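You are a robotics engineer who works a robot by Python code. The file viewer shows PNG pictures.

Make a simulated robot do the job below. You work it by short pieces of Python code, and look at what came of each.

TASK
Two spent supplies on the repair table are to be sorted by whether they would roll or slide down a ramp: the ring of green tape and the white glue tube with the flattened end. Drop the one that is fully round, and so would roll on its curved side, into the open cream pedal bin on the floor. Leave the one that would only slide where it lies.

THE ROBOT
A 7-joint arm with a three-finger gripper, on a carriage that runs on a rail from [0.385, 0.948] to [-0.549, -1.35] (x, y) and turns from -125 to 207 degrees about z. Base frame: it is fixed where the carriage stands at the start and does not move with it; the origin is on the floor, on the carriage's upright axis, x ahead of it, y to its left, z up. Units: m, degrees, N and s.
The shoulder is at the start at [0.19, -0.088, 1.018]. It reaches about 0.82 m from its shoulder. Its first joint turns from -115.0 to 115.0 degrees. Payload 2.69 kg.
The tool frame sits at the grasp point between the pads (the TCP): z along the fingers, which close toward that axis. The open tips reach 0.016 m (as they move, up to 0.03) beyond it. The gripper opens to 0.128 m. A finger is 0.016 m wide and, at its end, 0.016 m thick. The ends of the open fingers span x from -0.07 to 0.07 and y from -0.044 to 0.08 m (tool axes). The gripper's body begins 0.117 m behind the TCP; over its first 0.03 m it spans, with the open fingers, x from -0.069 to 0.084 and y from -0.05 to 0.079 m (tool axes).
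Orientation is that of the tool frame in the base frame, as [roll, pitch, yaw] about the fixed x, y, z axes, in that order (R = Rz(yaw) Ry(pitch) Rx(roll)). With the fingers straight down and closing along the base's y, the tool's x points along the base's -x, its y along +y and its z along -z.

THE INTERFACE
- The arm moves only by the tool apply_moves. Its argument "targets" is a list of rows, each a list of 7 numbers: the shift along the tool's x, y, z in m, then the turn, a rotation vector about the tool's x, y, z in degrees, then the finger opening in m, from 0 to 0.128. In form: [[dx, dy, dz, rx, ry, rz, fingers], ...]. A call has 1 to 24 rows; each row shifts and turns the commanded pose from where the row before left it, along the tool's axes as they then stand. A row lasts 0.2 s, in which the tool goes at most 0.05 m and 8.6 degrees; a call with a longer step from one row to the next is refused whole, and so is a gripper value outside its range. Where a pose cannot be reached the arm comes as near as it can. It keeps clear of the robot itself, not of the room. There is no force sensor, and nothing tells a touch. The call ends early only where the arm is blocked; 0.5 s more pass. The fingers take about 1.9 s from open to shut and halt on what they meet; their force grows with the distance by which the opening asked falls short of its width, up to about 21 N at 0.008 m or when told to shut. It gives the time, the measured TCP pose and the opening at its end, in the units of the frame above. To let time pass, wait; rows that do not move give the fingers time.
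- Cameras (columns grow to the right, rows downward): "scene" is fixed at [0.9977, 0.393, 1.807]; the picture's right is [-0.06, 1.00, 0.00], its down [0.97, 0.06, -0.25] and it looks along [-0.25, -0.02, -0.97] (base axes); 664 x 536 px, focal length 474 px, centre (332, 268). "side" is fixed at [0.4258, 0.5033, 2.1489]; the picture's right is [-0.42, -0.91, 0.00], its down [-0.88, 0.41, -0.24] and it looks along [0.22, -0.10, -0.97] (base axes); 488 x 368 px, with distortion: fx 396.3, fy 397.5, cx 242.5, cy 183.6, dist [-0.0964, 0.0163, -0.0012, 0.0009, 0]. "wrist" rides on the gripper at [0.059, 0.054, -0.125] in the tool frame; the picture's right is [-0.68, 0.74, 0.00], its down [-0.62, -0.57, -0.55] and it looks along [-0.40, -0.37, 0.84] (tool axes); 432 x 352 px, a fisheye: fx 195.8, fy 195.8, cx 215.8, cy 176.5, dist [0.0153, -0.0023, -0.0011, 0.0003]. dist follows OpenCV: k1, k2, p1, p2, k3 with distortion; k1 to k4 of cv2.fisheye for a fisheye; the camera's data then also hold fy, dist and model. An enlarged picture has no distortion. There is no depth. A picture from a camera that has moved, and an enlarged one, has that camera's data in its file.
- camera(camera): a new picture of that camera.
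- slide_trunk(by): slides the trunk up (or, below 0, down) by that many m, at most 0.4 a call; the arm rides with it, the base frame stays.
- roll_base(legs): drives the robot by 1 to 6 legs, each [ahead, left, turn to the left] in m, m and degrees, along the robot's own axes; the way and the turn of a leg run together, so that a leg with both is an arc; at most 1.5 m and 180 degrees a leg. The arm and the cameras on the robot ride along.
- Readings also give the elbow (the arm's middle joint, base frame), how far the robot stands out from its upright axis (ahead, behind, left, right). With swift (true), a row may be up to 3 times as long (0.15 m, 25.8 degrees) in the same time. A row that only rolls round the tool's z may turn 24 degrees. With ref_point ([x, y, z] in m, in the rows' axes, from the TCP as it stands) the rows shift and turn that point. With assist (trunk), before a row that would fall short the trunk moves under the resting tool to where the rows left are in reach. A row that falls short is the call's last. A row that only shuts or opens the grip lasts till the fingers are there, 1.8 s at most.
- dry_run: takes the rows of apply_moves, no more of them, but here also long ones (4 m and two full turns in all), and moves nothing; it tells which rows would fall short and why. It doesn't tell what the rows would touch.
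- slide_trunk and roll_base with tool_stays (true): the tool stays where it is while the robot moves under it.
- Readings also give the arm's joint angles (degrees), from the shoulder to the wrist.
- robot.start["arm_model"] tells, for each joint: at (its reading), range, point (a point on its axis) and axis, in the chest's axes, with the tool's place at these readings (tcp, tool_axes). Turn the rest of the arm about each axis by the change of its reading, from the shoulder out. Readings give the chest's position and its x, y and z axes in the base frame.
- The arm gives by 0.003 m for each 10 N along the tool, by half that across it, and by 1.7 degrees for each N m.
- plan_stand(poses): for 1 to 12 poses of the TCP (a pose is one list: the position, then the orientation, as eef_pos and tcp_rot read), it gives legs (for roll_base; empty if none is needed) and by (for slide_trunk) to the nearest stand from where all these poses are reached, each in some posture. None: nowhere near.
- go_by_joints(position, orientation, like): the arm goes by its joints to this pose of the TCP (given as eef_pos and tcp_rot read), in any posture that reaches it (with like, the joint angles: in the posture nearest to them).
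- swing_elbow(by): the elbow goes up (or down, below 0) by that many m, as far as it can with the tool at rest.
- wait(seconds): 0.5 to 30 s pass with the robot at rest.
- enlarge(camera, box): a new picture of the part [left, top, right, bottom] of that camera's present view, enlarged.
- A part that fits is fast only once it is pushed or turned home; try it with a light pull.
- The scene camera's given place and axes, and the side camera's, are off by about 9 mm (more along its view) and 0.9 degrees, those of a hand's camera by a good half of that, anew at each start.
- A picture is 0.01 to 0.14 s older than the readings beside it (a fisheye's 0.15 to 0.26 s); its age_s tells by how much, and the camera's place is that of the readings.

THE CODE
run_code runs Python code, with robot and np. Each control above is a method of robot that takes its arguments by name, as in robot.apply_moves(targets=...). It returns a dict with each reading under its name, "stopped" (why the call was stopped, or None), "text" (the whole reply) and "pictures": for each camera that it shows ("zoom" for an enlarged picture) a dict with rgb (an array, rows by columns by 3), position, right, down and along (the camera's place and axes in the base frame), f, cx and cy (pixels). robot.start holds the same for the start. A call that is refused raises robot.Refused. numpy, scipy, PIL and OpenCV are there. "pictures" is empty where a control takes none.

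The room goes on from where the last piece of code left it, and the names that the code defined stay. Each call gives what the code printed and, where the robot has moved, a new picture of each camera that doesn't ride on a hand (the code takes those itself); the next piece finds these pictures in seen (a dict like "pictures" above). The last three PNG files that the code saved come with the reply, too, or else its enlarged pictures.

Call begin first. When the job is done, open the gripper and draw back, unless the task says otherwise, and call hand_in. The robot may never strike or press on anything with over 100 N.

Request:
begin()

```text
The code runs in /workdir/runs/start0.
clock: 0.0
eef_pos: [0.5306, -0.1552, 0.9733]
tcp_rot: [-180.0, 0.0, -180.0]
opening: 0.1278
joint angles: [34.1, -23.1, 16.9, 94.0, -23.5, 81.9, -34.5]
elbow: [0.3043, -0.112, 1.3015]
trunk travel left (down, up): [-0.655, 0.335]
robot x, y, heading: [0.0012, -0.0002, 0.1]
stands out: [0.611, 0.741, 1.188, 1.59]
chest position: [0.0008, 0.0001, 1.0374]
chest axes: [[1.0, 0.0, 0.0], [0.0, 1.0, 0.0], [0.0, 0.0, 1.0]]
at 0 s; pictures: scene, side
```

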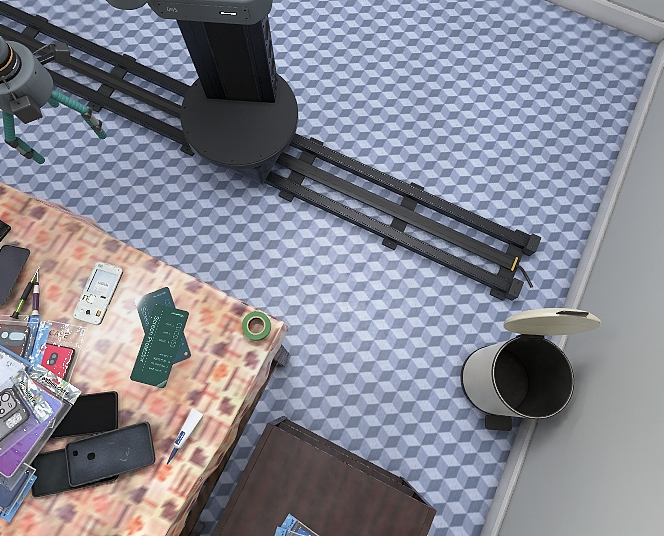

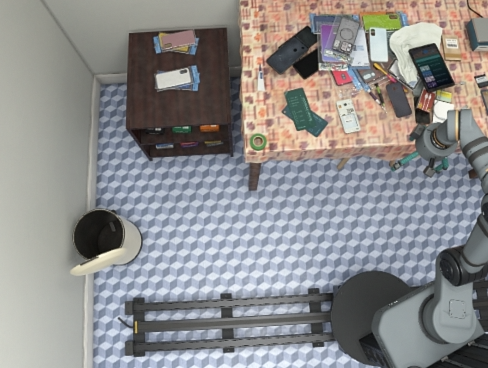

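```python
import json
for k,v in robot.start.items():
    if k!='pictures': print(k, v)
for k,v in robot.start['pictures'].items():
    print(k,{a:b for a,b in v.items() if a!='rgb'})
from PIL import Image
r=robot.enlarge(camera='scene',box=[200,280,310,370]); Image.fromarray(r['pictures']['zoom']['rgb']).save('a.png'); print({a:b for a,b in r['pictures']['zoom'].items() if a!='rgb'})
r=robot.enlarge(camera='scene',box=[440,290,620,440]); Image.fromarray(r['pictures']['zoom']['rgb']).save('b.png')
r=robot.camera(camera='wrist'); Image.fromarray(r['pictures']['wrist']['rgb']).save('c.png'); print({a:b for a,b in r['pictures']['wrist'].items() if a!='rgb'})
```

```text
stopped None
text clock: 0.0
eef_pos: [0.5306, -0.1552, 0.9733]
tcp_rot: [-180.0, 0.0, -180.0]
opening: 0.1278
joint angles: [34.1, -23.1, 16.9, 94.0, -23.5, 81.9, -34.5]
elbow: [0.3043, -0.112, 1.3015]
trunk travel left (down, up): [-0.655, 0.335]
robot x, y, heading: [0.0012, -0.0002, 0.1]
stands out: [0.611, 0.741, 1.188, 1.59]
chest position: [0.0008, 0.0001, 1.0374]
chest axes: [[1.0, 0.0, 0.0], [0.0, 1.0, 0.0], [0.0, 0.0, 1.0]]
clock 0.0
eef_pos [0.5306, -0.1552, 0.9733]
tcp_rot [-180.0, 0.0, -180.0]
opening 0.1278
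joint angles [34.1, -23.1, 16.9, 94.0, -23.5, 81.9, -34.5]
elbow [0.3043, -0.112, 1.3015]
trunk travel left (down, up) [-0.655, 0.335]
robot x, y, heading [0.0012, -0.0002, 0.1]
stands out [0.611, 0.741, 1.188, 1.59]
chest position [0.0008, 0.0001, 1.0374]
chest axes [[1.0, 0.0, 0.0], [0.0, 1.0, 0.0], [0.0, 0.0, 1.0]]
arm_model {'at': [34.13, -23.13, 16.86, 93.97, -23.46, 81.91, -34.46], 'range': [[-112.0, 112.0], [-135.0, 135.0], [-18.0, 155.0], [2.0, 147.0], [-164.0, 164.0], [-164.0, 164.0], [-172.0, 172.0]], 'point': [[0.06, 0.0, -0.1], [0.19, -0.0881, -0.02], [0.19, -0.0881, 0.0], [0.3047, -0.1104, 0.2647], [0.3854, -0.1261, 0.271], [0.5308, -0.1544, 0.2146], [0.5308, -0.1544, 0.1446]], 'axis': [[0.0, 0.0, -1.0], [0.0, 0.0, -1.0], [0.1909, 0.9816, 0.0], [0.1909, 0.9816, 0.0], [0.9175, -0.1784, -0.3555], [0.4902, 0.7139, -0.5], [0.0002, 0.0001, -1.0]], 'slides': [False, False, False, False, False, False, False], 'tcp': [0.5309, -0.1543, -0.0654], 'tool_axes': [[-1.0, 0.0003, -0.0002], [0.0003, 1.0, 0.0001], [0.0002, 0.0001, -1.0]]}
scene {'position': array([0.9977, 0.393 , 1.807 ]), 'right': array([-0.0624,  0.9981,  0.    ]), 'down': array([ 0.9658,  0.0604, -0.2521]), 'along': array([-0.2516, -0.0157, -0.9677]), 'f': 473.5, 'cx': 332.0, 'cy': 268.0, 'age_s': 0.102}
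wrist {'position': array([ 0.4713, -0.0996,  1.0972]), 'right': array([0.6765, 0.7365, 0.0009]), 'down': array([ 0.6154, -0.566 ,  0.5485]), 'along': array([ 0.4045, -0.3705, -0.8362]), 'f': 195.8, 'cx': 215.8, 'cy': 176.5, 'fy': 195.8, 'dist': array([ 0.0153, -0.0023, -0.0011,  0.0003]), 'model': 'fisheye', 'age_s': 0.231}
side {'position': array([0.4258, 0.5033, 2.1489]), 'right': array([-0.421 , -0.9071,  0.    ]), 'down': array([-0.8805,  0.4086, -0.2405]), 'along': array([ 0.2181, -0.1012, -0.9707]), 'f': 396.3, 'cx': 242.5, 'cy': 183.6, 'fy': 397.5, 'dist': array([-0.0964,  0.0163, -0.0012,  0.0009,  0.    ]), 'model': 'radial', 'age_s': 0.104}
{'position': array([0.9977, 0.393 , 1.807 ]), 'right': array([-0.0624,  0.9981,  0.    ]), 'down': array([ 0.9658,  0.0604, -0.2521]), 'along': array([-0.2516, -0.0157, -0.9677]), 'f': 2819.7, 'cx': 790.6, 'cy': -71.5, 'age_s': 0.102}
{'position': array([ 0.4713, -0.0996,  1.0972]), 'right': array([0.6765, 0.7365, 0.0009]), 'down': array([ 0.6154, -0.566 ,  0.5485]), 'along': array([ 0.4045, -0.3705, -0.8362]), 'f': 195.8, 'cx': 215.8, 'cy': 176.5, 'fy': 195.8, 'dist': array([ 0.0153, -0.0023, -0.0011,  0.0003]), 'model': 'fisheye', 'age_s': 0.231}
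at 0 s; pictures: a.png, b.png, c.png
```

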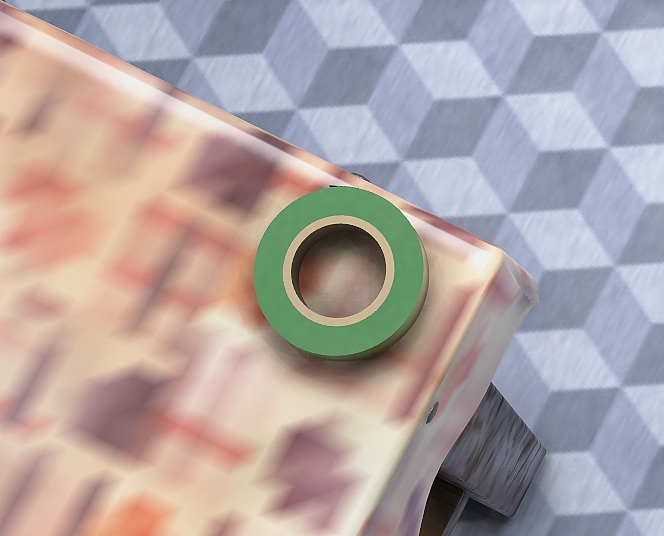

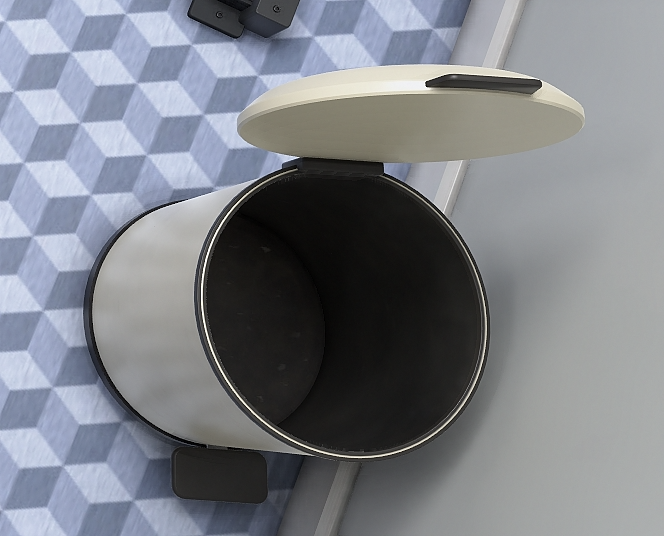

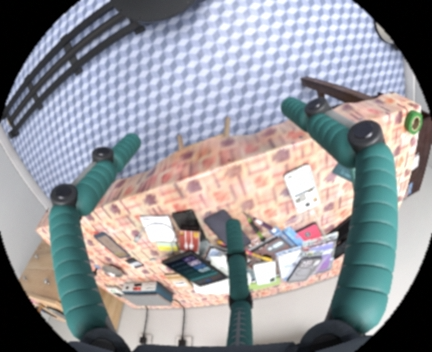

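```python
Z={}
def zoom(cam,box,name):
    r=robot.enlarge(camera=cam,box=box); p=r['pictures']['zoom']; Z[name]=p
    Image.fromarray(p['rgb']).save(name+'.png'); print(name,p['rgb'].shape,{a:b for a,b in p.items() if a!='rgb'}); return p
zoom('scene',[200,280,310,370],'sc_t');zoom('scene',[440,290,620,440],'sc_b')
zoom('scene',[130,390,240,480],'sc_g')
zoom('side',[220,110,300,170],'si_t');zoom('side',[50,195,170,285],'si_b')
```

```text
sc_t (536, 664, 3) {'position': array([0.9977, 0.393 , 1.807 ]), 'right': array([-0.0624,  0.9981,  0.    ]), 'down': array([ 0.9658,  0.0604, -0.2521]), 'along': array([-0.2516, -0.0157, -0.9677]), 'f': 2819.7, 'cx': 790.6, 'cy': -71.5, 'age_s': 0.102}
sc_b (536, 664, 3) {'position': array([0.9977, 0.393 , 1.807 ]), 'right': array([-0.0624,  0.9981,  0.    ]), 'down': array([ 0.9658,  0.0604, -0.2521]), 'along': array([-0.2516, -0.0157, -0.9677]), 'f': 1691.8, 'cx': -375.5, 'cy': -78.6, 'age_s': 0.102}
sc_g (536, 664, 3) {'position': array([0.9977, 0.393 , 1.807 ]), 'right': array([-0.0624,  0.9981,  0.    ]), 'down': array([ 0.9658,  0.0604, -0.2521]), 'along': array([-0.2516, -0.0157, -0.9677]), 'f': 2819.7, 'cx': 1207.5, 'cy': -726.6, 'age_s': 0.102}
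si_t (372, 488, 3) {'position': array([0.4258, 0.5033, 2.1489]), 'right': array([-0.421 , -0.9071,  0.    ]), 'down': array([-0.8805,  0.4086, -0.2405]), 'along': array([ 0.2181, -0.1012, -0.9707]), 'f': 2407.5, 'cx': 137.1, 'cy': 451.1, 'age_s': 0.104}
si_b (372, 488, 3) {'position': array([0.4258, 0.5033, 2.1489]), 'right': array([-0.421 , -0.9071,  0.    ]), 'down': array([-0.8805,  0.4086, -0.2405]), 'along': array([ 0.2181, -0.1012, -0.9707]), 'f': 1534.7, 'cx': 769.6, 'cy': -38.4, 'age_s': 0.104}
at 0 s; pictures: sc_g.png, si_t.png, si_b.png
```

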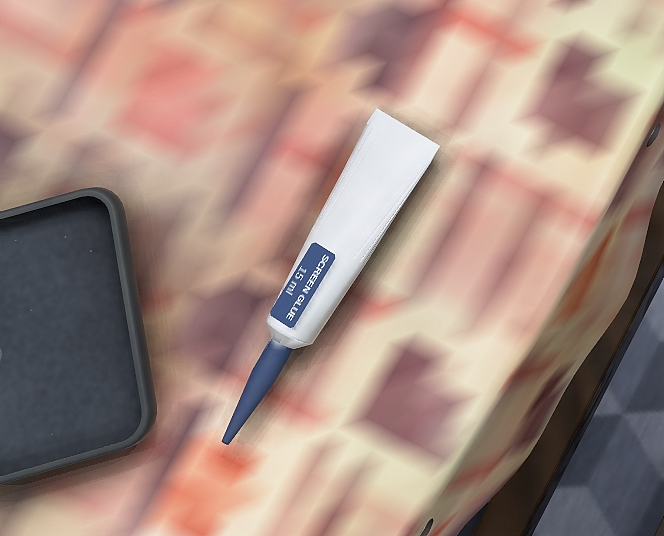

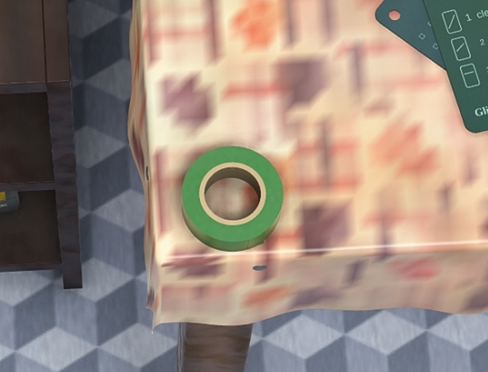

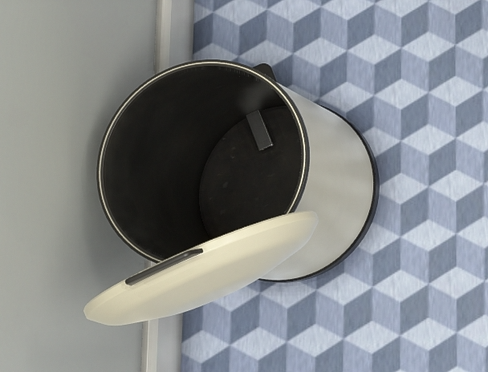

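```python
def ray(p,u,v):
    d=p['along']+p['right']*(u-p['cx'])/p['f']+p['down']*(v-p['cy'])/p['f']
    return np.array(p['position']),d/np.linalg.norm(d)
def tri(*rs):
    A=np.zeros((3,3));b=np.zeros(3)
    for o,d in rs:
        M=np.eye(3)-np.outer(d,d);A+=M;b+=M@o
    x=np.linalg.solve(A,b)
    return x,[np.linalg.norm(np.cross(x-o,d)) for o,d in rs]
def onz(r,z):
    o,d=r; return o+d*(z-o[2])/d[2]
np.set_printoptions(precision=4,suppress=True)
t=tri(ray(Z['sc_t'],339,270.5),ray(Z['si_t'],233,193)); print('tape',t)
z=t[0][2]
print(np.linalg.norm(onz(ray(Z['sc_t'],254,270),z)-onz(ray(Z['sc_t'],424,270),z)),np.linalg.norm(onz(ray(Z['sc_t'],291,270),z)-onz(ray(Z['sc_t'],387,270),z)))
print('corner',tri(ray(Z['sc_t'],503,252),ray(Z['si_t'],160,261)))
b=tri(ray(Z['sc_b'],342,312),ray(Z['si_b'],204,166)); print('bin',b)
z=b[0][2]
for u,v in [(195,312),(490,312),(342,163),(342,461)]: print(onz(ray(Z['sc_b'],u,v),z))
print('lid l',tri(ray(Z['sc_b'],237,124),ray(Z['si_b'],319,216)))
print('lid r',tri(ray(Z['sc_b'],585,119),ray(Z['si_b'],84,314)))
print('lid handle',tri(ray(Z['sc_b'],426,83),ray(Z['si_b'],203,249)),tri(ray(Z['sc_b'],541,84),ray(Z['si_b'],125,282)))
S=robot.start['pictures']['scene']
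print('wall base', onz(ray(S,575,305),0), onz(ray(S,480,530),0), onz(ray(S,650,80),0))
print('rail end', onz(ray(S,515,265),0.05))
```

```text
tape (array([0.8658, 0.2237, 0.7431]), [np.float64(0.009904185963090414), np.float64(0.009904185963090449)])
0.06425917114071152 0.03628753193828413
corner (array([0.8517, 0.2809, 0.7181]), [np.float64(0.008706573363247873), np.float64(0.008706573363247889)])
bin (array([0.9147, 1.0496, 0.2238]), [np.float64(0.005934018189456658), np.float64(0.005934018189456656)])
[0.9211 0.9097 0.2238]
[0.9043 1.1783 0.2238]
[0.7766 1.0495 0.2238]
[1.043  1.0378 0.2238]
lid l (array([0.7698, 0.9095, 0.3625]), [np.float64(0.0056257298125540365), np.float64(0.005625729812553927)])
lid r (array([0.7618, 1.1582, 0.4484]), [np.float64(0.004632312224837034), np.float64(0.004632312224837245)])
lid handle (array([0.7561, 0.9928, 0.5317]), [np.float64(0.00446279606182625), np.float64(0.004462796061826074)]) (array([0.7547, 1.0712, 0.5484]), [np.float64(0.004514962811012963), np.float64(0.004514962811012782)])
wall base [0.6168 1.3103 0.    ] [1.4274 0.9311 0.    ] [-0.4123  1.7065 -0.    ]
rail end [0.4851 1.0653 0.05  ]
at 0 s; pictures: none, as the robot has not moved
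```

```python
for ps in ([[0.866,0.224,0.95,180,0,180],[0.866,0.224,0.74,180,0,180]],
           [[0.915,1.05,0.75,180,0,180],[0.915,1.05,0.40,180,0,180]],
           [[0.915,1.05,0.75,180,0,180],[0.915,1.05,0.30,180,0,180]]):
    print(robot.plan_stand(poses=ps)['text'])
```

```text
legs: None
by: None
legs: [[0.3845, 0.9451, 0.0], [0.0, 0.0, 15.0]]
by: -0.1
legs: [[0.3845, 0.9451, 0.0], [0.0, 0.0, 15.0]]
by: -0.2
at 0 s; pictures: scene, side
```

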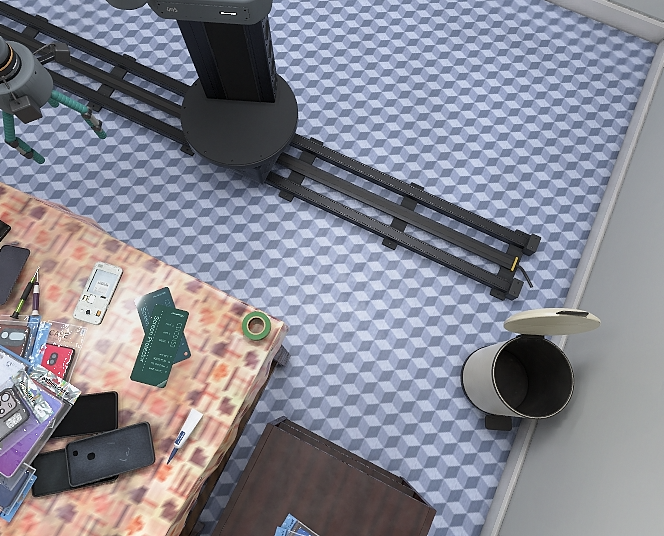

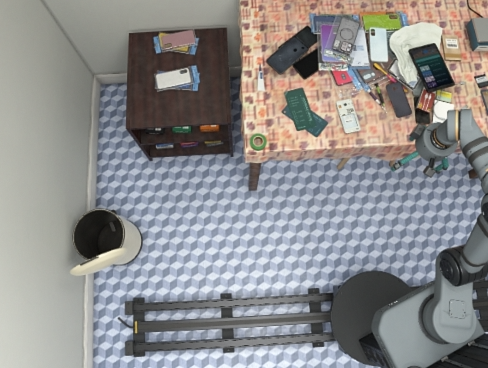

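```python
for ps in ([[0.866,0.224,0.75,180,0,180]],[[0.866,0.224,0.85,180,0,180]],[[0.866,0.224,0.75,180,0,180],[0.866,0.224,0.82,180,0,180]],
           [[0.866,0.224,0.75,180,0,160]],[[0.866,0.224,0.75,180,0,100]],[[0.866,0.224,0.75,180,0,220]],[[0.866,0.224,0.75,180,10,160]],[[0.866,0.224,0.75,180,-10,160]]):
    print(ps,robot.plan_stand(poses=ps)['text'].replace('\n',' '))
```

```text
[[0.866, 0.224, 0.75, 180, 0, 180]] legs: [[0.1863, 0.458, 0.0]] by: 0.0
[[0.866, 0.224, 0.85, 180, 0, 180]] legs: [[0.1863, 0.458, 0.0]] by: 0.1
[[0.866, 0.224, 0.75, 180, 0, 180], [0.866, 0.224, 0.82, 180, 0, 180]] legs: [[0.1908, 0.469, 0.0]] by: 0.0
[[0.866, 0.224, 0.75, 180, 0, 160]] legs: [[0.1863, 0.458, 0.0]] by: 0.0
[[0.866, 0.224, 0.75, 180, 0, 100]] legs: [[0.1863, 0.458, 0.0]] by: 0.0
[[0.866, 0.224, 0.75, 180, 0, 220]] legs: [[0.1863, 0.458, 0.0]] by: 0.0
[[0.866, 0.224, 0.75, 180, 10, 160]] legs: [[0.1863, 0.458, 0.0]] by: 0.0
[[0.866, 0.224, 0.75, 180, -10, 160]] legs: None by: None
at 0 s; pictures: scene, side
```

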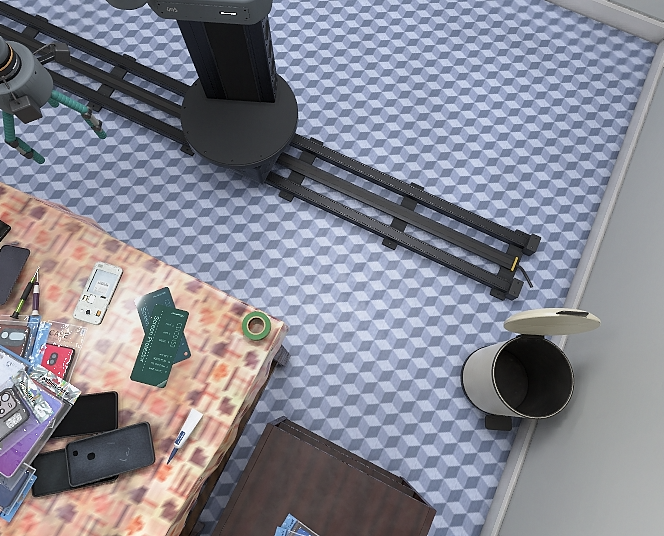

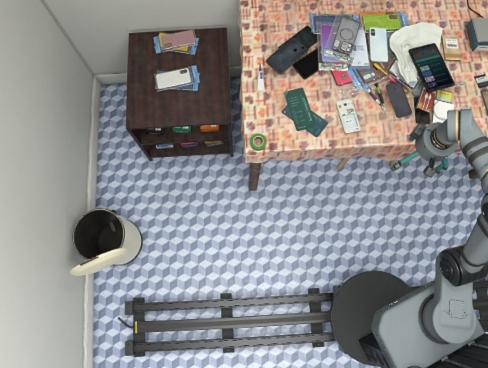

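```python
from scipy.spatial.transform import Rotation as Rot
r=robot.roll_base(legs=[[0.2,0.492,0.0]]); print(r['text'])
def wrist(name,scale=2):
    p=robot.camera(camera='wrist')['pictures']['wrist']; Z[name]=p
    im=Image.fromarray(p['rgb']); im.resize((im.width*scale,im.height*scale),Image.BICUBIC).save(name+'.png'); return p
wrist('w1')
```

```text
clock: 3.4
eef_pos: [0.7326, 0.3418, 0.9731]
tcp_rot: [180.0, -0.1, -179.6]
opening: 0.1278
joint angles: [34.1, -23.1, 16.9, 94.0, -23.5, 81.9, -34.5]
elbow: [0.5037, 0.3841, 1.3024]
trunk travel left (down, up): [-0.655, 0.335]
robot x, y, heading: [0.2009, 0.4928, 0.4]
stands out: [0.611, 0.953, 0.694, 2.079]
chest position: [0.2017, 0.4918, 1.0384]
chest axes: [[1.0, 0.0055, -0.0002], [-0.0055, 1.0, -0.0002], [0.0002, 0.0002, 1.0]]
at 3 s; pictures: scene, side, w1.png
```

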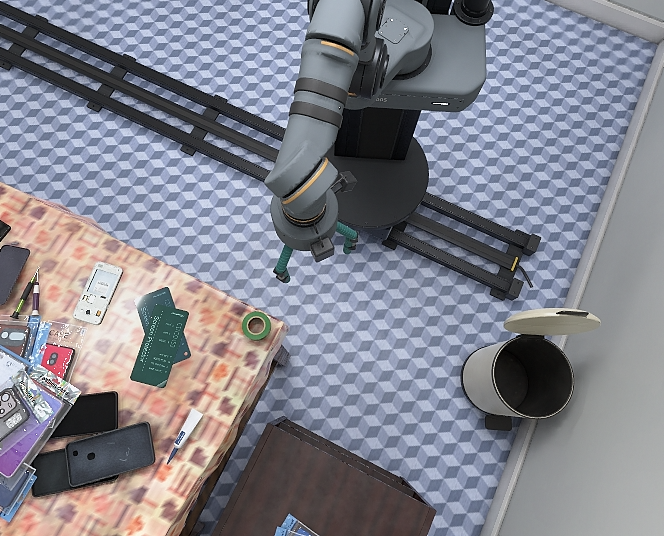

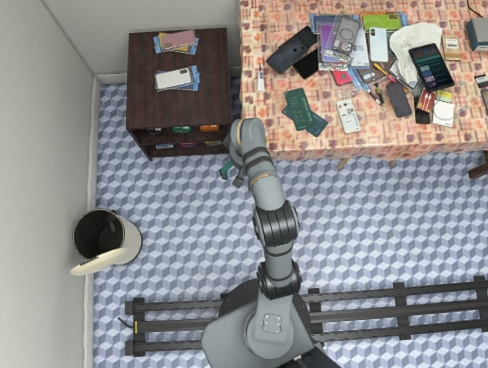

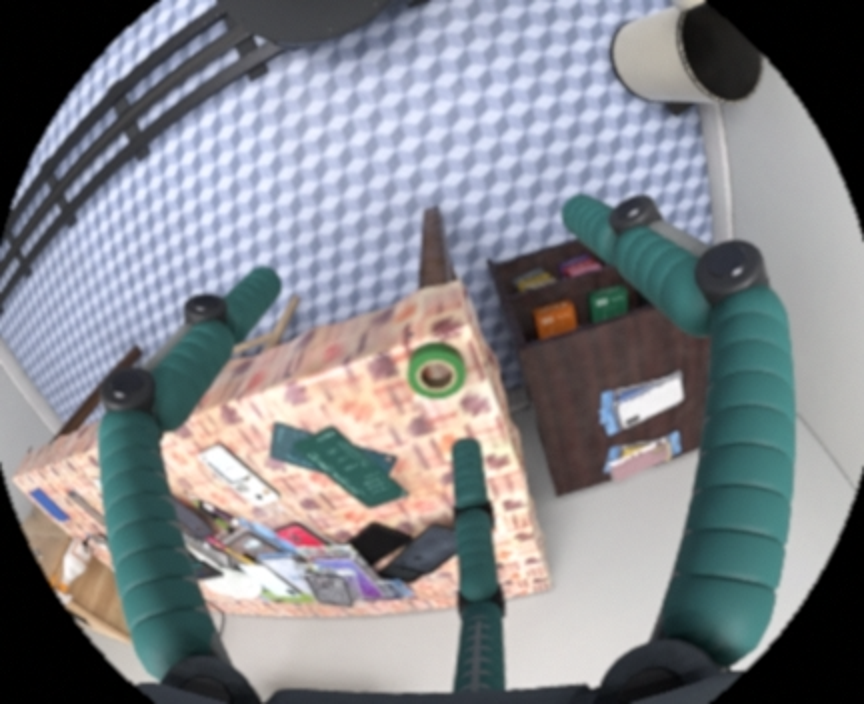

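```python
import cv2
def Rm(rot): return Rot.from_euler('xyz',rot,degrees=True)
state={'r':r}
def rows_to(pos,rot,op,step=0.03,astep=6,cur=None):
    c=cur or state['r']; p0=np.array(c['eef_pos']);R0=Rm(c['tcp_rot']);R1=Rm(rot) if not isinstance(rot,Rot) else rot
    d=np.array(pos)-p0; rv=(R0.inv()*R1).as_rotvec()
    n=max(1,int(np.ceil(max(np.linalg.norm(d)/step,np.degrees(np.linalg.norm(rv))/astep))))
    rows=[];R=R0
    for i in range(n):
        rows.append(list(R.inv().apply(d/n))+list(np.degrees(rv/n))+[op]); R=R*Rot.from_rotvec(rv/n)
    return [[float(x) for x in w] for w in rows]
def go(pos,rot,op,step=0.03,astep=6,**k):
    rows=rows_to(pos,rot,op,step,astep)
    for i in range(0,len(rows),24):
        r=robot.apply_moves(targets=rows[i:i+24],**k); state['r']=r
        if r['stopped']: print('STOP',r['text']);break
    print(r['eef_pos'],r['tcp_rot'],r['opening'],r['joint angles'],r['stopped']); return r
def fproj(p,X):
    d=np.array(X)-p['position']; x,y,z=d@p['right'],d@p['down'],d@p['along']
    if p.get('model')=='fisheye':
        rr=np.hypot(x,y);th=np.arctan2(rr,z);k=p['dist'];td=th*(1+k[0]*th**2+k[1]*th**4+k[2]*th**6+k[3]*th**8)
        return np.array([p['cx']+p['f']*td*x/rr,p['cy']+p['f']*td*y/rr])
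    return np.array([p['cx']+p['f']*x/z,p['cy']+p['f']*y/z])
def fray(p,u,v):
    x,y=(u-p['cx'])/p['f'],(v-p['cy'])/p['f'];td=np.hypot(x,y);th=td;k=p['dist']
    for _ in range(20): th=td/(1+k[0]*th**2+k[1]*th**4+k[2]*th**6+k[3]*th**8)
    d=p['along']*np.cos(th)+np.sin(th)*(p['right']*x+p['down']*y)/td
    return np.array(p['position']),d/np.linalg.norm(d)
def wz(X,half,name):
    p=robot.camera(camera='wrist')['pictures']['wrist'];u,v=fproj(p,X)
    return zoom('wrist',[int(u-half),int(v-half*.815),int(u+half),int(v+half*.815)],name)
T=np.array([0.866,0.224,0.743])
wz(T,40,'t1')
print(robot.dry_run(targets=rows_to([0.80,0.26,0.86],[180,0,180],0.128))['text'])
go([0.80,0.26,0.86],[180,0,180],0.128)
wz(T,50,'t2')
wrist('w2')
```

```text
t1 (432, 432, 3) {'position': array([0.6725, 0.3957, 1.0976]), 'right': array([ 0.6729,  0.7397, -0.0008]), 'down': array([ 0.6186, -0.5621,  0.5489]), 'along': array([ 0.4056, -0.3698, -0.8359]), 'f': 1029.2, 'cx': 209.1, 'cy': 166.4, 'age_s': 0.212}
every row is in reach
[0.799, 0.2576, 0.8601] [179.7, 0.0, 179.8] 0.1278 [36.1, -16.3, 41.7, 79.0, -19.0, 69.9, -38.7] None
t2 (432, 432, 3) {'position': array([0.7386, 0.3127, 0.9856]), 'right': array([0.6791, 0.7341, 0.004 ]), 'down': array([ 0.6139, -0.5708,  0.5453]), 'along': array([ 0.4026, -0.3679, -0.8382]), 'f': 811.7, 'cx': 156.4, 'cy': 229.1, 'age_s': 0.211}
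at 5 s; pictures: scene, side, t1.png, t2.png, w2.png
```

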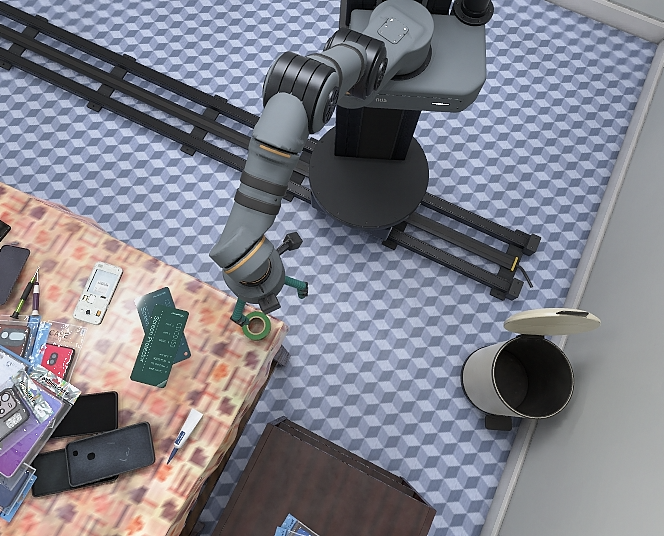

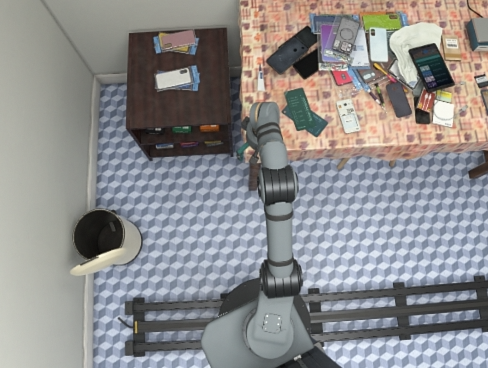

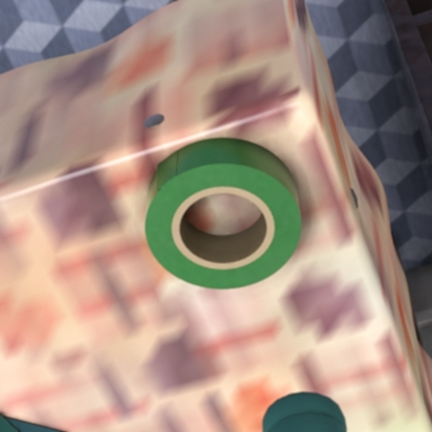

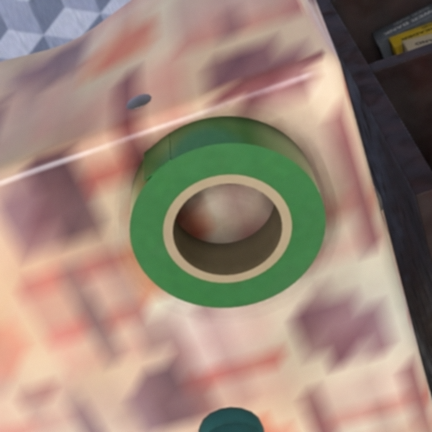

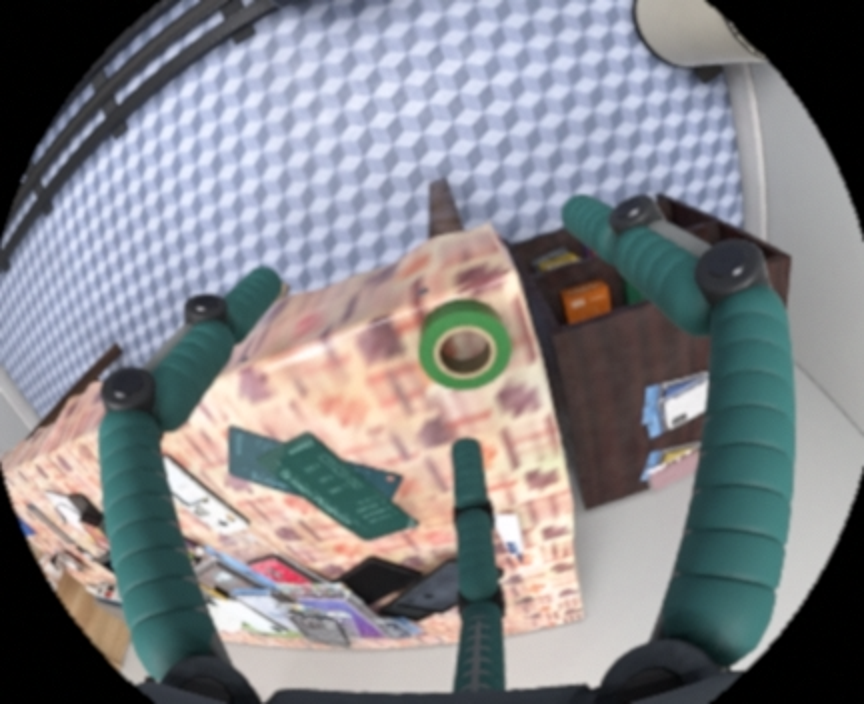

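```python
rows=rows_to([0.862,0.226,0.84],[180,0,180],0.128)
print(robot.dry_run(targets=rows)['text'])
go([0.862,0.226,0.84],[180,0,180],0.128)
wz(T,55,'t3')
rows=rows_to([0.862,0.226,0.84],[180,0,90],0.128)
print(robot.dry_run(targets=rows)['text'])
go([0.862,0.226,0.84],[180,0,90],0.128)
wz(T,55,'t4')
wrist('w3')
```

```text
every row is in reach
[0.8616, 0.2261, 0.8432] [-179.8, 0.0, 179.9] 0.1278 [30.1, -7.8, 60.6, 44.2, -26.6, 89.6, -48.2] None
t3 (432, 432, 3) {'position': array([0.8013, 0.2819, 0.9677]), 'right': array([ 0.6779,  0.7351, -0.004 ]), 'down': array([ 0.616 , -0.5651,  0.5489]), 'along': array([ 0.4013, -0.3746, -0.8359]), 'f': 701.4, 'cx': 210.8, 'cy': 381.4, 'age_s': 0.224}
every row is in reach
[0.8633, 0.2273, 0.8385] [179.9, 0.4, 90.3] 0.1278 [20.3, 4.9, 60.6, 45.6, -25.9, 87.6, 39.2] None
t4 (432, 432, 3) {'position': array([0.9155, 0.2872, 0.9626]), 'right': array([ 0.7394, -0.6733,  0.0042]), 'down': array([-0.5641, -0.6161,  0.5497]), 'along': array([-0.3676, -0.4088, -0.8354]), 'f': 696.3, 'cx': 198.3, 'cy': 397.0, 'age_s': 0.23}
at 10 s; pictures: scene, side, t3.png, t4.png, w3.png
```

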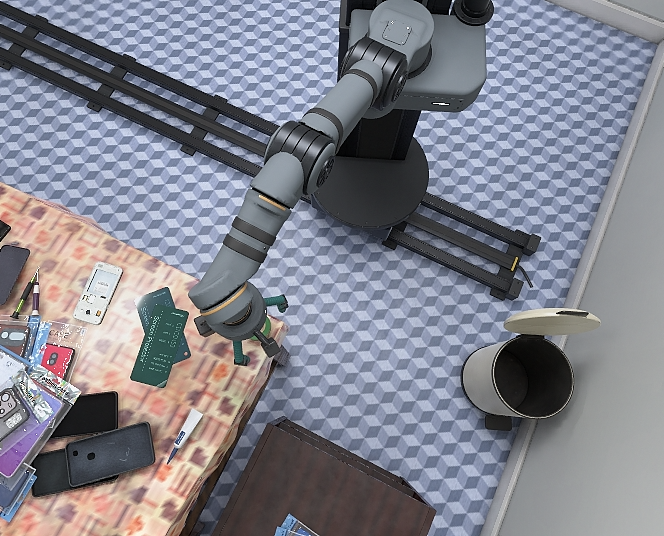

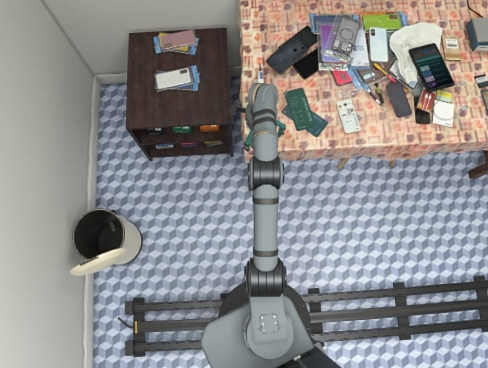

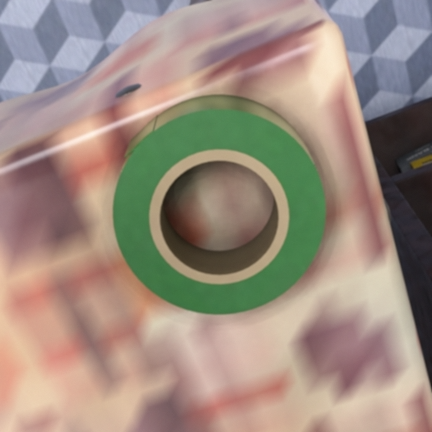

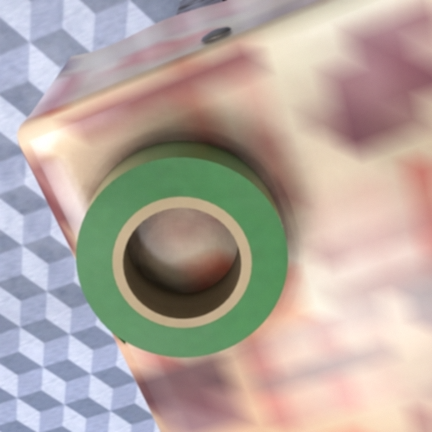

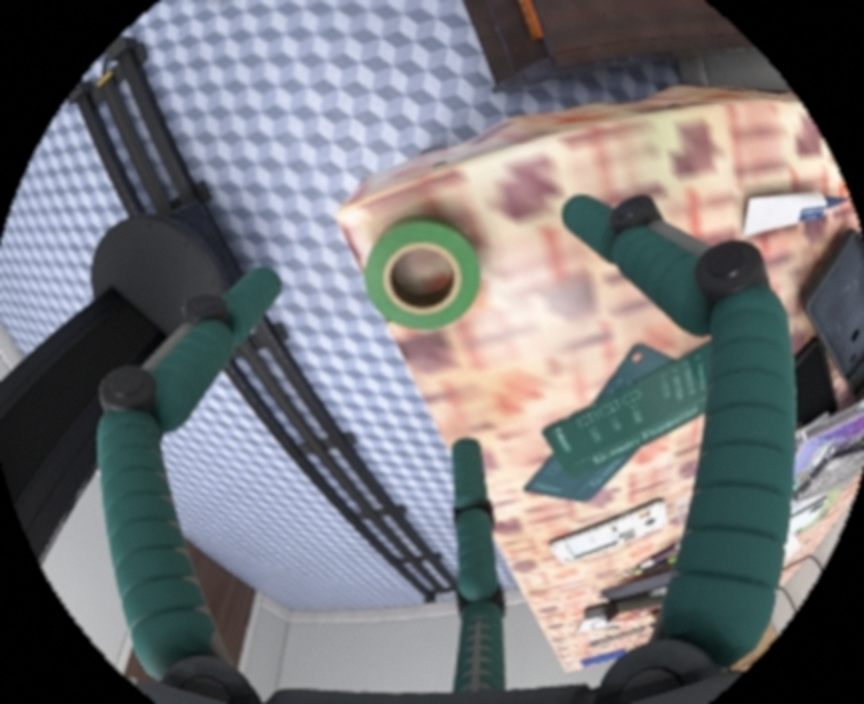

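```python
from scipy.optimize import least_squares
from scipy import ndimage as ndi
def core_edge(p):
    im=p['rgb'].astype(float); g=ndi.gaussian_filter(im[...,1]-im[...,0],0.7)
    m=g>25; m&=(im[...,1]-im[...,2]>15)
    lab,n=ndi.label(m); k=np.argmax(np.bincount(lab.ravel())[1:])+1; m=lab==k
    hole=ndi.binary_fill_holes(m)&~m
    lab,n=ndi.label(hole); k=np.argmax(np.bincount(lab.ravel())[1:])+1; hole=lab==k
    c=max(cv2.findContours(hole.astype(np.uint8),cv2.RETR_EXTERNAL,cv2.CHAIN_APPROX_NONE)[0],key=len)[:,0,:].astype(float)
    return c+0.5
names=['t1','t2','t3','t4','sc_t','si_t']
E={n:core_edge(Z[n]) for n in names}
for n in names: print(n,cv2.fitEllipse(E[n].astype(np.float32)))
def adj(p,e):
    M=np.array([p['right'],p['down'],p['along']]).T
    q=dict(p); q['position']=p['position']+M@e[:3]; M2=M@Rot.from_rotvec(e[3:]).as_matrix()
    q['right'],q['down'],q['along']=M2.T; return q
def res(x):
    c=x[:3];rad=x[3];out=[]
    for i,n in enumerate(names):
        e=x[4:10] if i<4 else x[10:16] if i==4 else x[16:22]
        q=adj(Z[n],e); pts=E[n][::max(1,len(E[n])//24)]
        off=x[22+3*i:25+3*i] if i<4 else np.zeros(3)
        P=np.array([onz(ray(q,u,v),c[2]+off[2]) for u,v in pts])
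        out+=list((np.linalg.norm(P[:,:2]-c[:2]-off[:2],axis=1)-rad)/0.0006)
    out+=list(x[4:7]/0.003)+list(x[7:10]/np.radians(.35))
    for a in (10,16): out+=list(x[a:a+3]/0.007)+list(x[a+3:a+6]/np.radians(.6))
    out+=list(x[22:]/0.001)
    return np.array(out)
x0=np.zeros(34);x0[:4]=[*T,0.02]
s=least_squares(res,x0,x_scale=0.001);x=s.x
print(x[:4],x[4:22].reshape(3,6),x[22:],s.cost)
print('sd',np.sqrt(np.diag(np.linalg.inv(s.jac.T@s.jac)))[:4])
print(tri(*[ray(Z[n],*cv2.fitEllipse(E[n].astype(np.float32))[0]) for n in names[:4]]))
ew,esc,esi=x[4:10],x[10:16],x[16:22]; C=x[:3].copy()
# outer diameter, height
q=adj(Z['t3'],ew); print('OD',np.linalg.norm(onz(ray(q,113,212),C[2])-onz(ray(q,326,212),C[2])))
for n,top,bot in [('t2',(228,275),(226,243)),('t3',(220,274),(219,251)),('t4',(183,319),(185,294)),('t1',(223,264),(222,235))]:
    q=adj(Z[n],ew);A=onz(ray(q,*top),C[2]);o,d=ray(q,*bot)
    tt=((A-o)[:2]@d[:2])/(d[:2]@d[:2]);print(n,'bottom z',(o+tt*d)[2])
```

```text
t1 ((223.15213012695312, 227.9742889404297), (82.70357513427734, 103.03382110595703), 88.91410827636719)
t2 ((227.5043182373047, 228.6696319580078), (108.07437896728516, 129.66476440429688), 82.21800231933594)
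t3 ((219.1590576171875, 216.8101348876953), (135.18862915039062, 140.299072265625), 84.77308654785156)
t4 ((181.9884796142578, 262.3530578613281), (131.6768798828125, 139.85423278808594), 96.04676818847656)
sc_t ((338.620361328125, 270.7909240722656), (109.04374694824219, 113.3789291381836), 50.123435974121094)
si_t ((232.58438110351562, 193.71517944335938), (62.38924026489258, 66.45402526855469), 95.5616683959961)
[0.856  0.2314 0.7732 0.0203] [[-0.0016  0.0015  0.001  -0.0027 -0.004   0.0009]
 [ 0.0028 -0.003   0.0057  0.0078  0.0095  0.    ]
 [ 0.0009  0.001  -0.0054  0.0025  0.0046  0.0002]] [-0.0003  0.0005 -0.0002  0.0004  0.0003  0.0001 -0.0003 -0.0006 -0.
  0.     -0.0002  0.0001] 6.2885960476692375
sd [0.0009 0.0009 0.0037 0.0001]
(array([0.8581, 0.2328, 0.767 ]), [np.float64(0.001051801199043018), np.float64(0.0012249830796035087), np.float64(0.0017359277832502133), np.float64(0.002369019343075684)])
OD 0.06102882281824109
t2 bottom z 0.7548910202255807
t3 bottom z 0.7556978982513392
t4 bottom z 0.7554898150813054
t1 bottom z 0.7539645009776342
at 10 s; pictures: none, as the robot has not moved
```

```python
go([0.856,0.2314,0.84],[180,0,90],0.128)
zoom('wrist',[100,60,340,256],'f128')
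r=robot.apply_moves(targets=[[0,0,0,0,0,0,0.061]]);state['r']=r;print(r['text'])
zoom('wrist',[130,90,310,236],'f61')
zoom('scene',[190,270,310,370],'f61s')
```

```text
[0.8554, 0.2334, 0.8395] [180.0, -0.4, 89.9] 0.1278 [19.5, 6.1, 57.7, 51.3, -24.0, 84.3, 40.3] None
f128 (432, 432, 3) {'position': array([0.908 , 0.2912, 0.9637]), 'right': array([ 0.7356, -0.6775, -0.0045]), 'down': array([-0.5664, -0.6185,  0.5446]), 'along': array([-0.3717, -0.3981, -0.8387]), 'f': 266.3, 'cx': 205.6, 'cy': 255.3, 'age_s': 0.228}
clock: 12.0
eef_pos: [0.8553, 0.2334, 0.8396]
tcp_rot: [179.9, -0.4, 89.9]
opening: 0.0604
joint angles: [19.5, 6.2, 57.7, 51.3, -24.0, 84.3, 40.3]
elbow: [0.6457, 0.3317, 1.1616]
joints allow a turn about the tool's z of: [140.0, -210.0]
trunk travel left (down, up): [-0.655, 0.335]
robot x, y, heading: [0.2011, 0.4931, 0.4]
stands out: [0.732, 0.953, 0.694, 2.079]
chest position: [0.2017, 0.4919, 1.0384]
chest axes: [[1.0, 0.0055, 0.0], [-0.0055, 1.0, 0.0], [0.0, 0.0, 1.0]]
f61 (432, 432, 3) {'position': array([0.9078, 0.2912, 0.9638]), 'right': array([ 0.7355, -0.6775, -0.0043]), 'down': array([-0.5666, -0.6185,  0.5443]), 'along': array([-0.3715, -0.3979, -0.8389]), 'f': 407.4, 'cx': 204.1, 'cy': 251.3, 'age_s': 0.241}
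f61s (536, 664, 3) {'position': array([0.9977, 0.393 , 1.807 ]), 'right': array([-0.0624,  0.9981,  0.    ]), 'down': array([ 0.9658,  0.0604, -0.2521]), 'along': array([-0.2516, -0.0157, -0.9677]), 'f': 2537.7, 'cx': 771.5, 'cy': -10.7, 'age_s': 0.112}
at 12 s; pictures: scene, side, f128.png, f61.png, f61s.png
```

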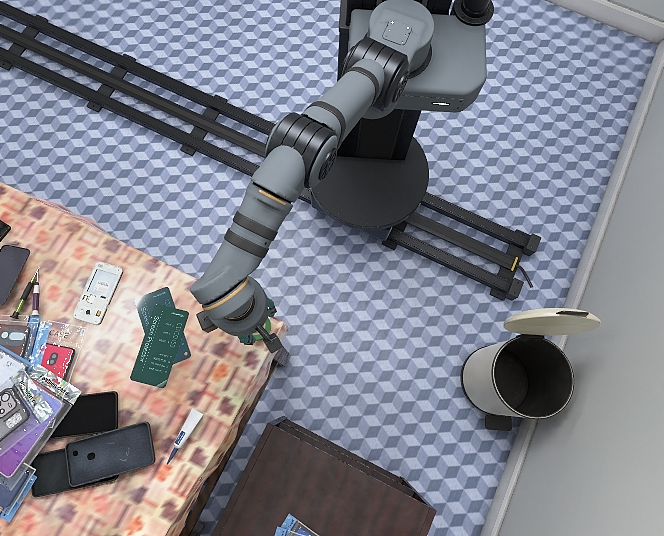

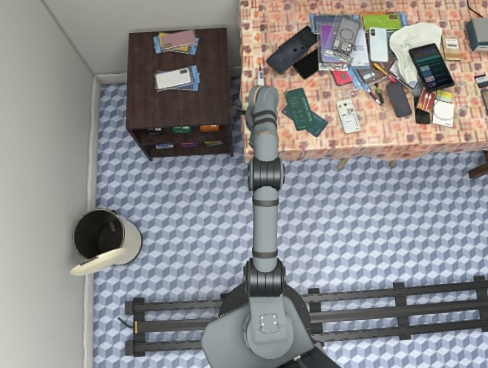

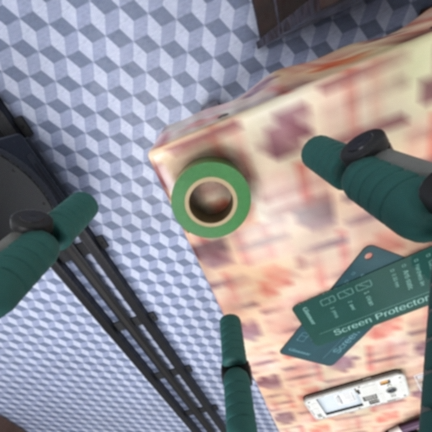

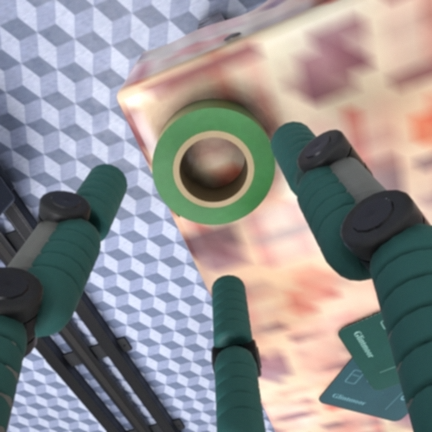

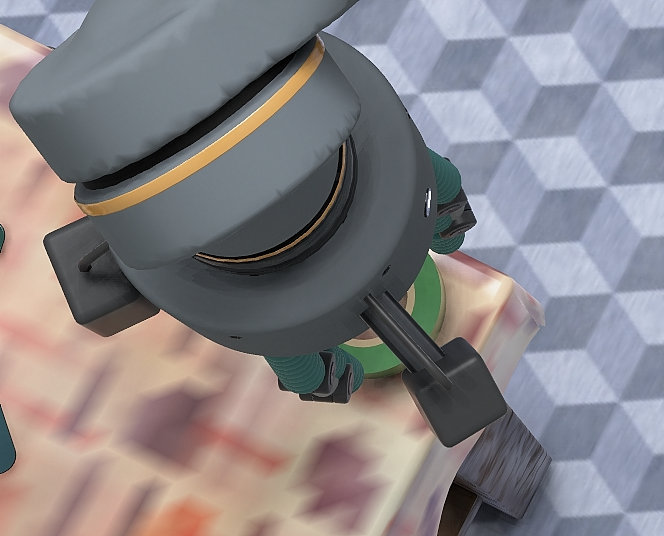

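```python
c=state['r'];R=Rm(c['tcp_rot']);P=np.array(c['eef_pos'])
def tool_ray(p,u,v):
    o,d=ray(adj(p,ew),u,v); return R.inv().apply(o-P),R.inv().apply(d)
def tipfit(p,uvs):
    rs=[tool_ray(p,*uv) for uv in uvs]
    def f(x):
        out=[]
        for (o,d),a in zip(rs,(90,-30,210)):
            X=np.array([x[0]*np.cos(np.radians(a)),x[0]*np.sin(np.radians(a)),x[1]]); out+=list(np.cross(X-o,d))
        return out
    s=least_squares(f,[0.04,0.02]);return s.x,np.abs(s.fun).max()
# centres of the tip ends (ball centres)
print(tipfit(Z['f128'],[(319,152),(81,208),(231,324)]))
print(tipfit(Z['f61'],[(291,141),(107,183),(228,290)]))
```

```text
(array([0.0707, 0.0079]), np.float64(0.0015906404394051832))
(array([0.0414, 0.0224]), np.float64(0.0016983058037407794))
at 12 s; pictures: none, as the robot has not moved
```

```python
r=robot.apply_moves(targets=[[0,0,0,0,0,0,0.095]]);state['r']=r
go([0.856,0.2314,0.80],[180,0,90],0.095,step=0.012)
p=wz(C,62,'t5')
E['t5']=core_edge(p)
q=adj(p,ew);Pn=np.array([onz(ray(q,u,v),C[2]) for u,v in E['t5']])
f=least_squares(lambda x:np.linalg.norm(Pn[:,:2]-x[:2],axis=1)-x[2],[*C[:2],0.02]);print(f.x,np.abs(f.fun).max())
zoom('wrist',[110,70,330,250],'f95')
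```

```text
[0.8567, 0.2293, 0.8003] [-180.0, 0.1, 89.9] 0.095 [18.7, 7.1, 61.6, 52.6, -22.1, 77.7, 42.7] None
t5 (432, 432, 3) {'position': array([0.9118, 0.2892, 0.9249]), 'right': array([ 0.7351, -0.6779, -0.0001]), 'down': array([-0.5665, -0.6143,  0.5492]), 'along': array([-0.3723, -0.4037, -0.8357]), 'f': 632.3, 'cx': 226.4, 'cy': 284.1, 'age_s': 0.218}
[0.8587 0.2329 0.0199] 0.00021161693691187922
f95 (432, 432, 3) {'position': array([0.9118, 0.2892, 0.9249]), 'right': array([ 0.7351, -0.6779, -0.0001]), 'down': array([-0.5665, -0.6143,  0.5492]), 'along': array([-0.3723, -0.4037, -0.8357]), 'f': 306.5, 'cx': 205.4, 'cy': 253.1, 'age_s': 0.218}
at 14 s; pictures: scene, side, t5.png, f95.png
```

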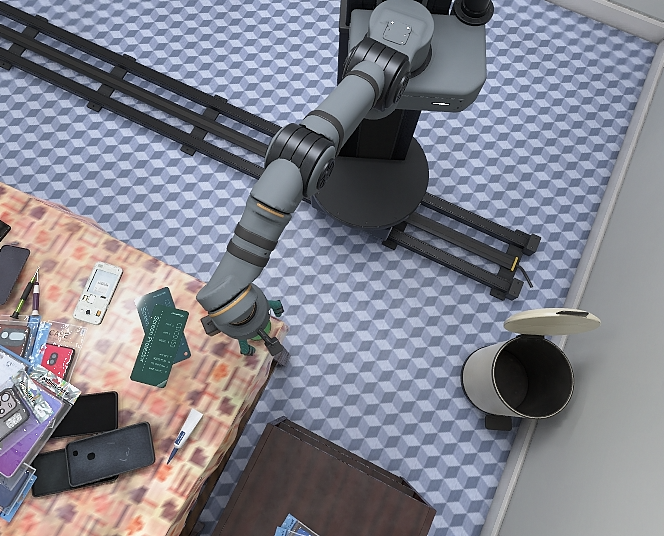

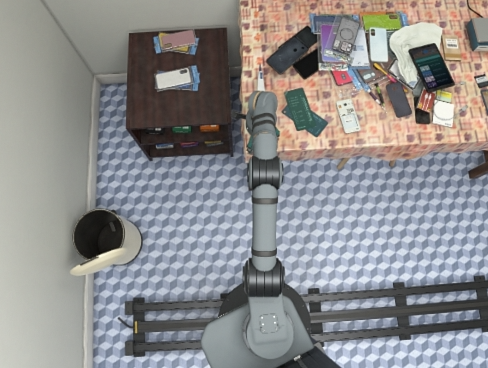

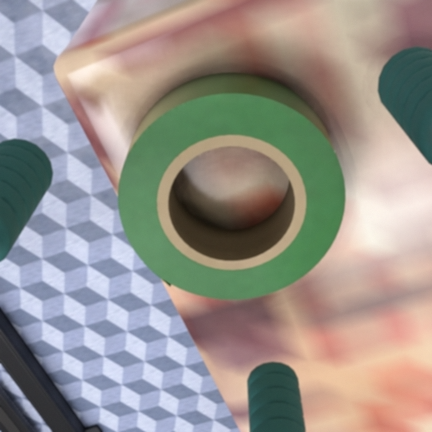

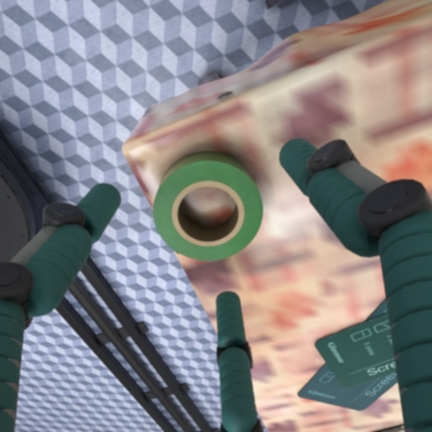

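```python
wn=['t1','t2','t3','t4','t5','f61']
E['f61']=None
im=Z['f61']['rgb'].copy(); 
def core_edge2(p):
    im=p['rgb'].astype(float); m=(im[...,1]-im[...,0]>25)&(im[...,1]-im[...,2]>15)&(im[...,1]>105)
    q=dict(p); a=p['rgb'].copy(); a[~ndi.binary_dilation(m,iterations=3)]=128; q['rgb']=a; return core_edge(q)
E['f61']=core_edge2(Z['f61']); print(cv2.fitEllipse(E['f61'].astype(np.float32)))
def res2(x):
    c=x[:3];rad=x[3];out=[]
    for i,n in enumerate(wn+['sc_t','si_t']):
        w=i<len(wn)
        e=x[4:10] if w else x[10:16] if n=='sc_t' else x[16:22]
        q=adj(Z[n],e); pts=E[n][::max(1,len(E[n])//24)]
        off=x[22+3*i:25+3*i] if w else np.zeros(3)
        P=np.array([onz(ray(q,u,v),c[2]+off[2]) for u,v in pts])
        out+=list((np.linalg.norm(P[:,:2]-c[:2]-off[:2],axis=1)-rad)/0.0005)
    out+=list(x[4:7]/0.003)+list(x[7:10]/np.radians(.35))
    for a in (10,16): out+=list(x[a:a+3]/0.007)+list(x[a+3:a+6]/np.radians(.6))
    out+=list(x[22:]/0.001)
    return np.array(out)
x0=np.zeros(22+3*len(wn));x0[:4]=[*C,0.02]
s=least_squares(res2,x0,x_scale=0.001);x=s.x
print(x[:4],x[4:22].reshape(3,6),x[22:].reshape(-1,3),s.cost)
print('sd',np.sqrt(np.diag(np.linalg.inv(s.jac.T@s.jac)))[:4])
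```

```text
((213.51290893554688, 169.21421813964844), (77.3653793334961, 81.85018920898438), 84.31999969482422)
[0.8565 0.2315 0.7716 0.0203] [[-0.0014  0.0017  0.0014 -0.0004 -0.0033  0.0016]
 [ 0.0028 -0.0027  0.0058  0.0073  0.0098 -0.0001]
 [ 0.0006  0.0016 -0.0073  0.0027  0.0044  0.0001]] [[-0.0003  0.0006 -0.0002]
 [ 0.0005  0.0002  0.0004]
 [-0.0004 -0.0006  0.0003]
 [-0.0004 -0.0006  0.0006]
 [ 0.0015  0.0003 -0.0012]
 [-0.001   0.0002  0.0002]] 12.436619510734097
sd [0.0007 0.0006 0.0035 0.0001]
at 14 s; pictures: none, as the robot has not moved
```

```python
ew,esc,esi=x[4:10],x[10:16],x[16:22]
go([0.8572,0.2316,0.786],[180,0,90],0.095,step=0.007)
r=robot.apply_moves(targets=[[0,0,0,0,0,0,0.075],[0,0,0,0,0,0,0.07]]);state['r']=r;print(r['eef_pos'],r['opening'])
zoom('wrist',[130,80,310,226],'g0')
r=robot.apply_moves(targets=[[0,0,0,0,0,0,0.045],[0,0,0,0,0,0,0.045],[0,0,0,0,0,0,0.045]]);state['r']=r;print(r['text'])
zoom('wrist',[130,80,310,226],'g1')
```

```text
[0.8575, 0.2324, 0.7831] [-180.0, 0.1, 89.9] 0.095 [18.2, 7.6, 63.0, 53.6, -21.0, 74.7, 43.9] None
[0.8575, 0.2324, 0.7832] 0.0695
g0 (432, 432, 3) {'position': array([0.9112, 0.2915, 0.9082]), 'right': array([ 0.7399, -0.6728, -0.0006]), 'down': array([-0.5613, -0.6178,  0.5506]), 'along': array([-0.3709, -0.4069, -0.8348]), 'f': 400.0, 'cx': 204.0, 'cy': 276.6, 'age_s': 0.228}
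clock: 18.0
eef_pos: [0.8574, 0.2323, 0.7833]
tcp_rot: [180.0, 0.1, 90.1]
opening: 0.0596
joint angles: [18.2, 7.5, 62.9, 53.6, -21.0, 74.8, 43.6]
elbow: [0.6563, 0.3289, 1.1366]
joints allow a turn about the tool's z of: [140.0, -220.0]
trunk travel left (down, up): [-0.655, 0.335]
robot x, y, heading: [0.2011, 0.4931, 0.4]
stands out: [0.735, 0.953, 0.694, 2.079]
chest position: [0.2016, 0.4919, 1.0384]
chest axes: [[1.0, 0.0055, 0.0], [-0.0055, 1.0, 0.0], [0.0, 0.0, 1.0]]
g1 (432, 432, 3) {'position': array([0.9111, 0.2914, 0.9083]), 'right': array([ 0.7399, -0.6727, -0.0009]), 'down': array([-0.5611, -0.618 ,  0.5506]), 'along': array([-0.371 , -0.4068, -0.8348]), 'f': 400.0, 'cx': 204.0, 'cy': 276.6, 'age_s': 0.225}
at 18 s; pictures: scene, side, g0.png, g1.png
```

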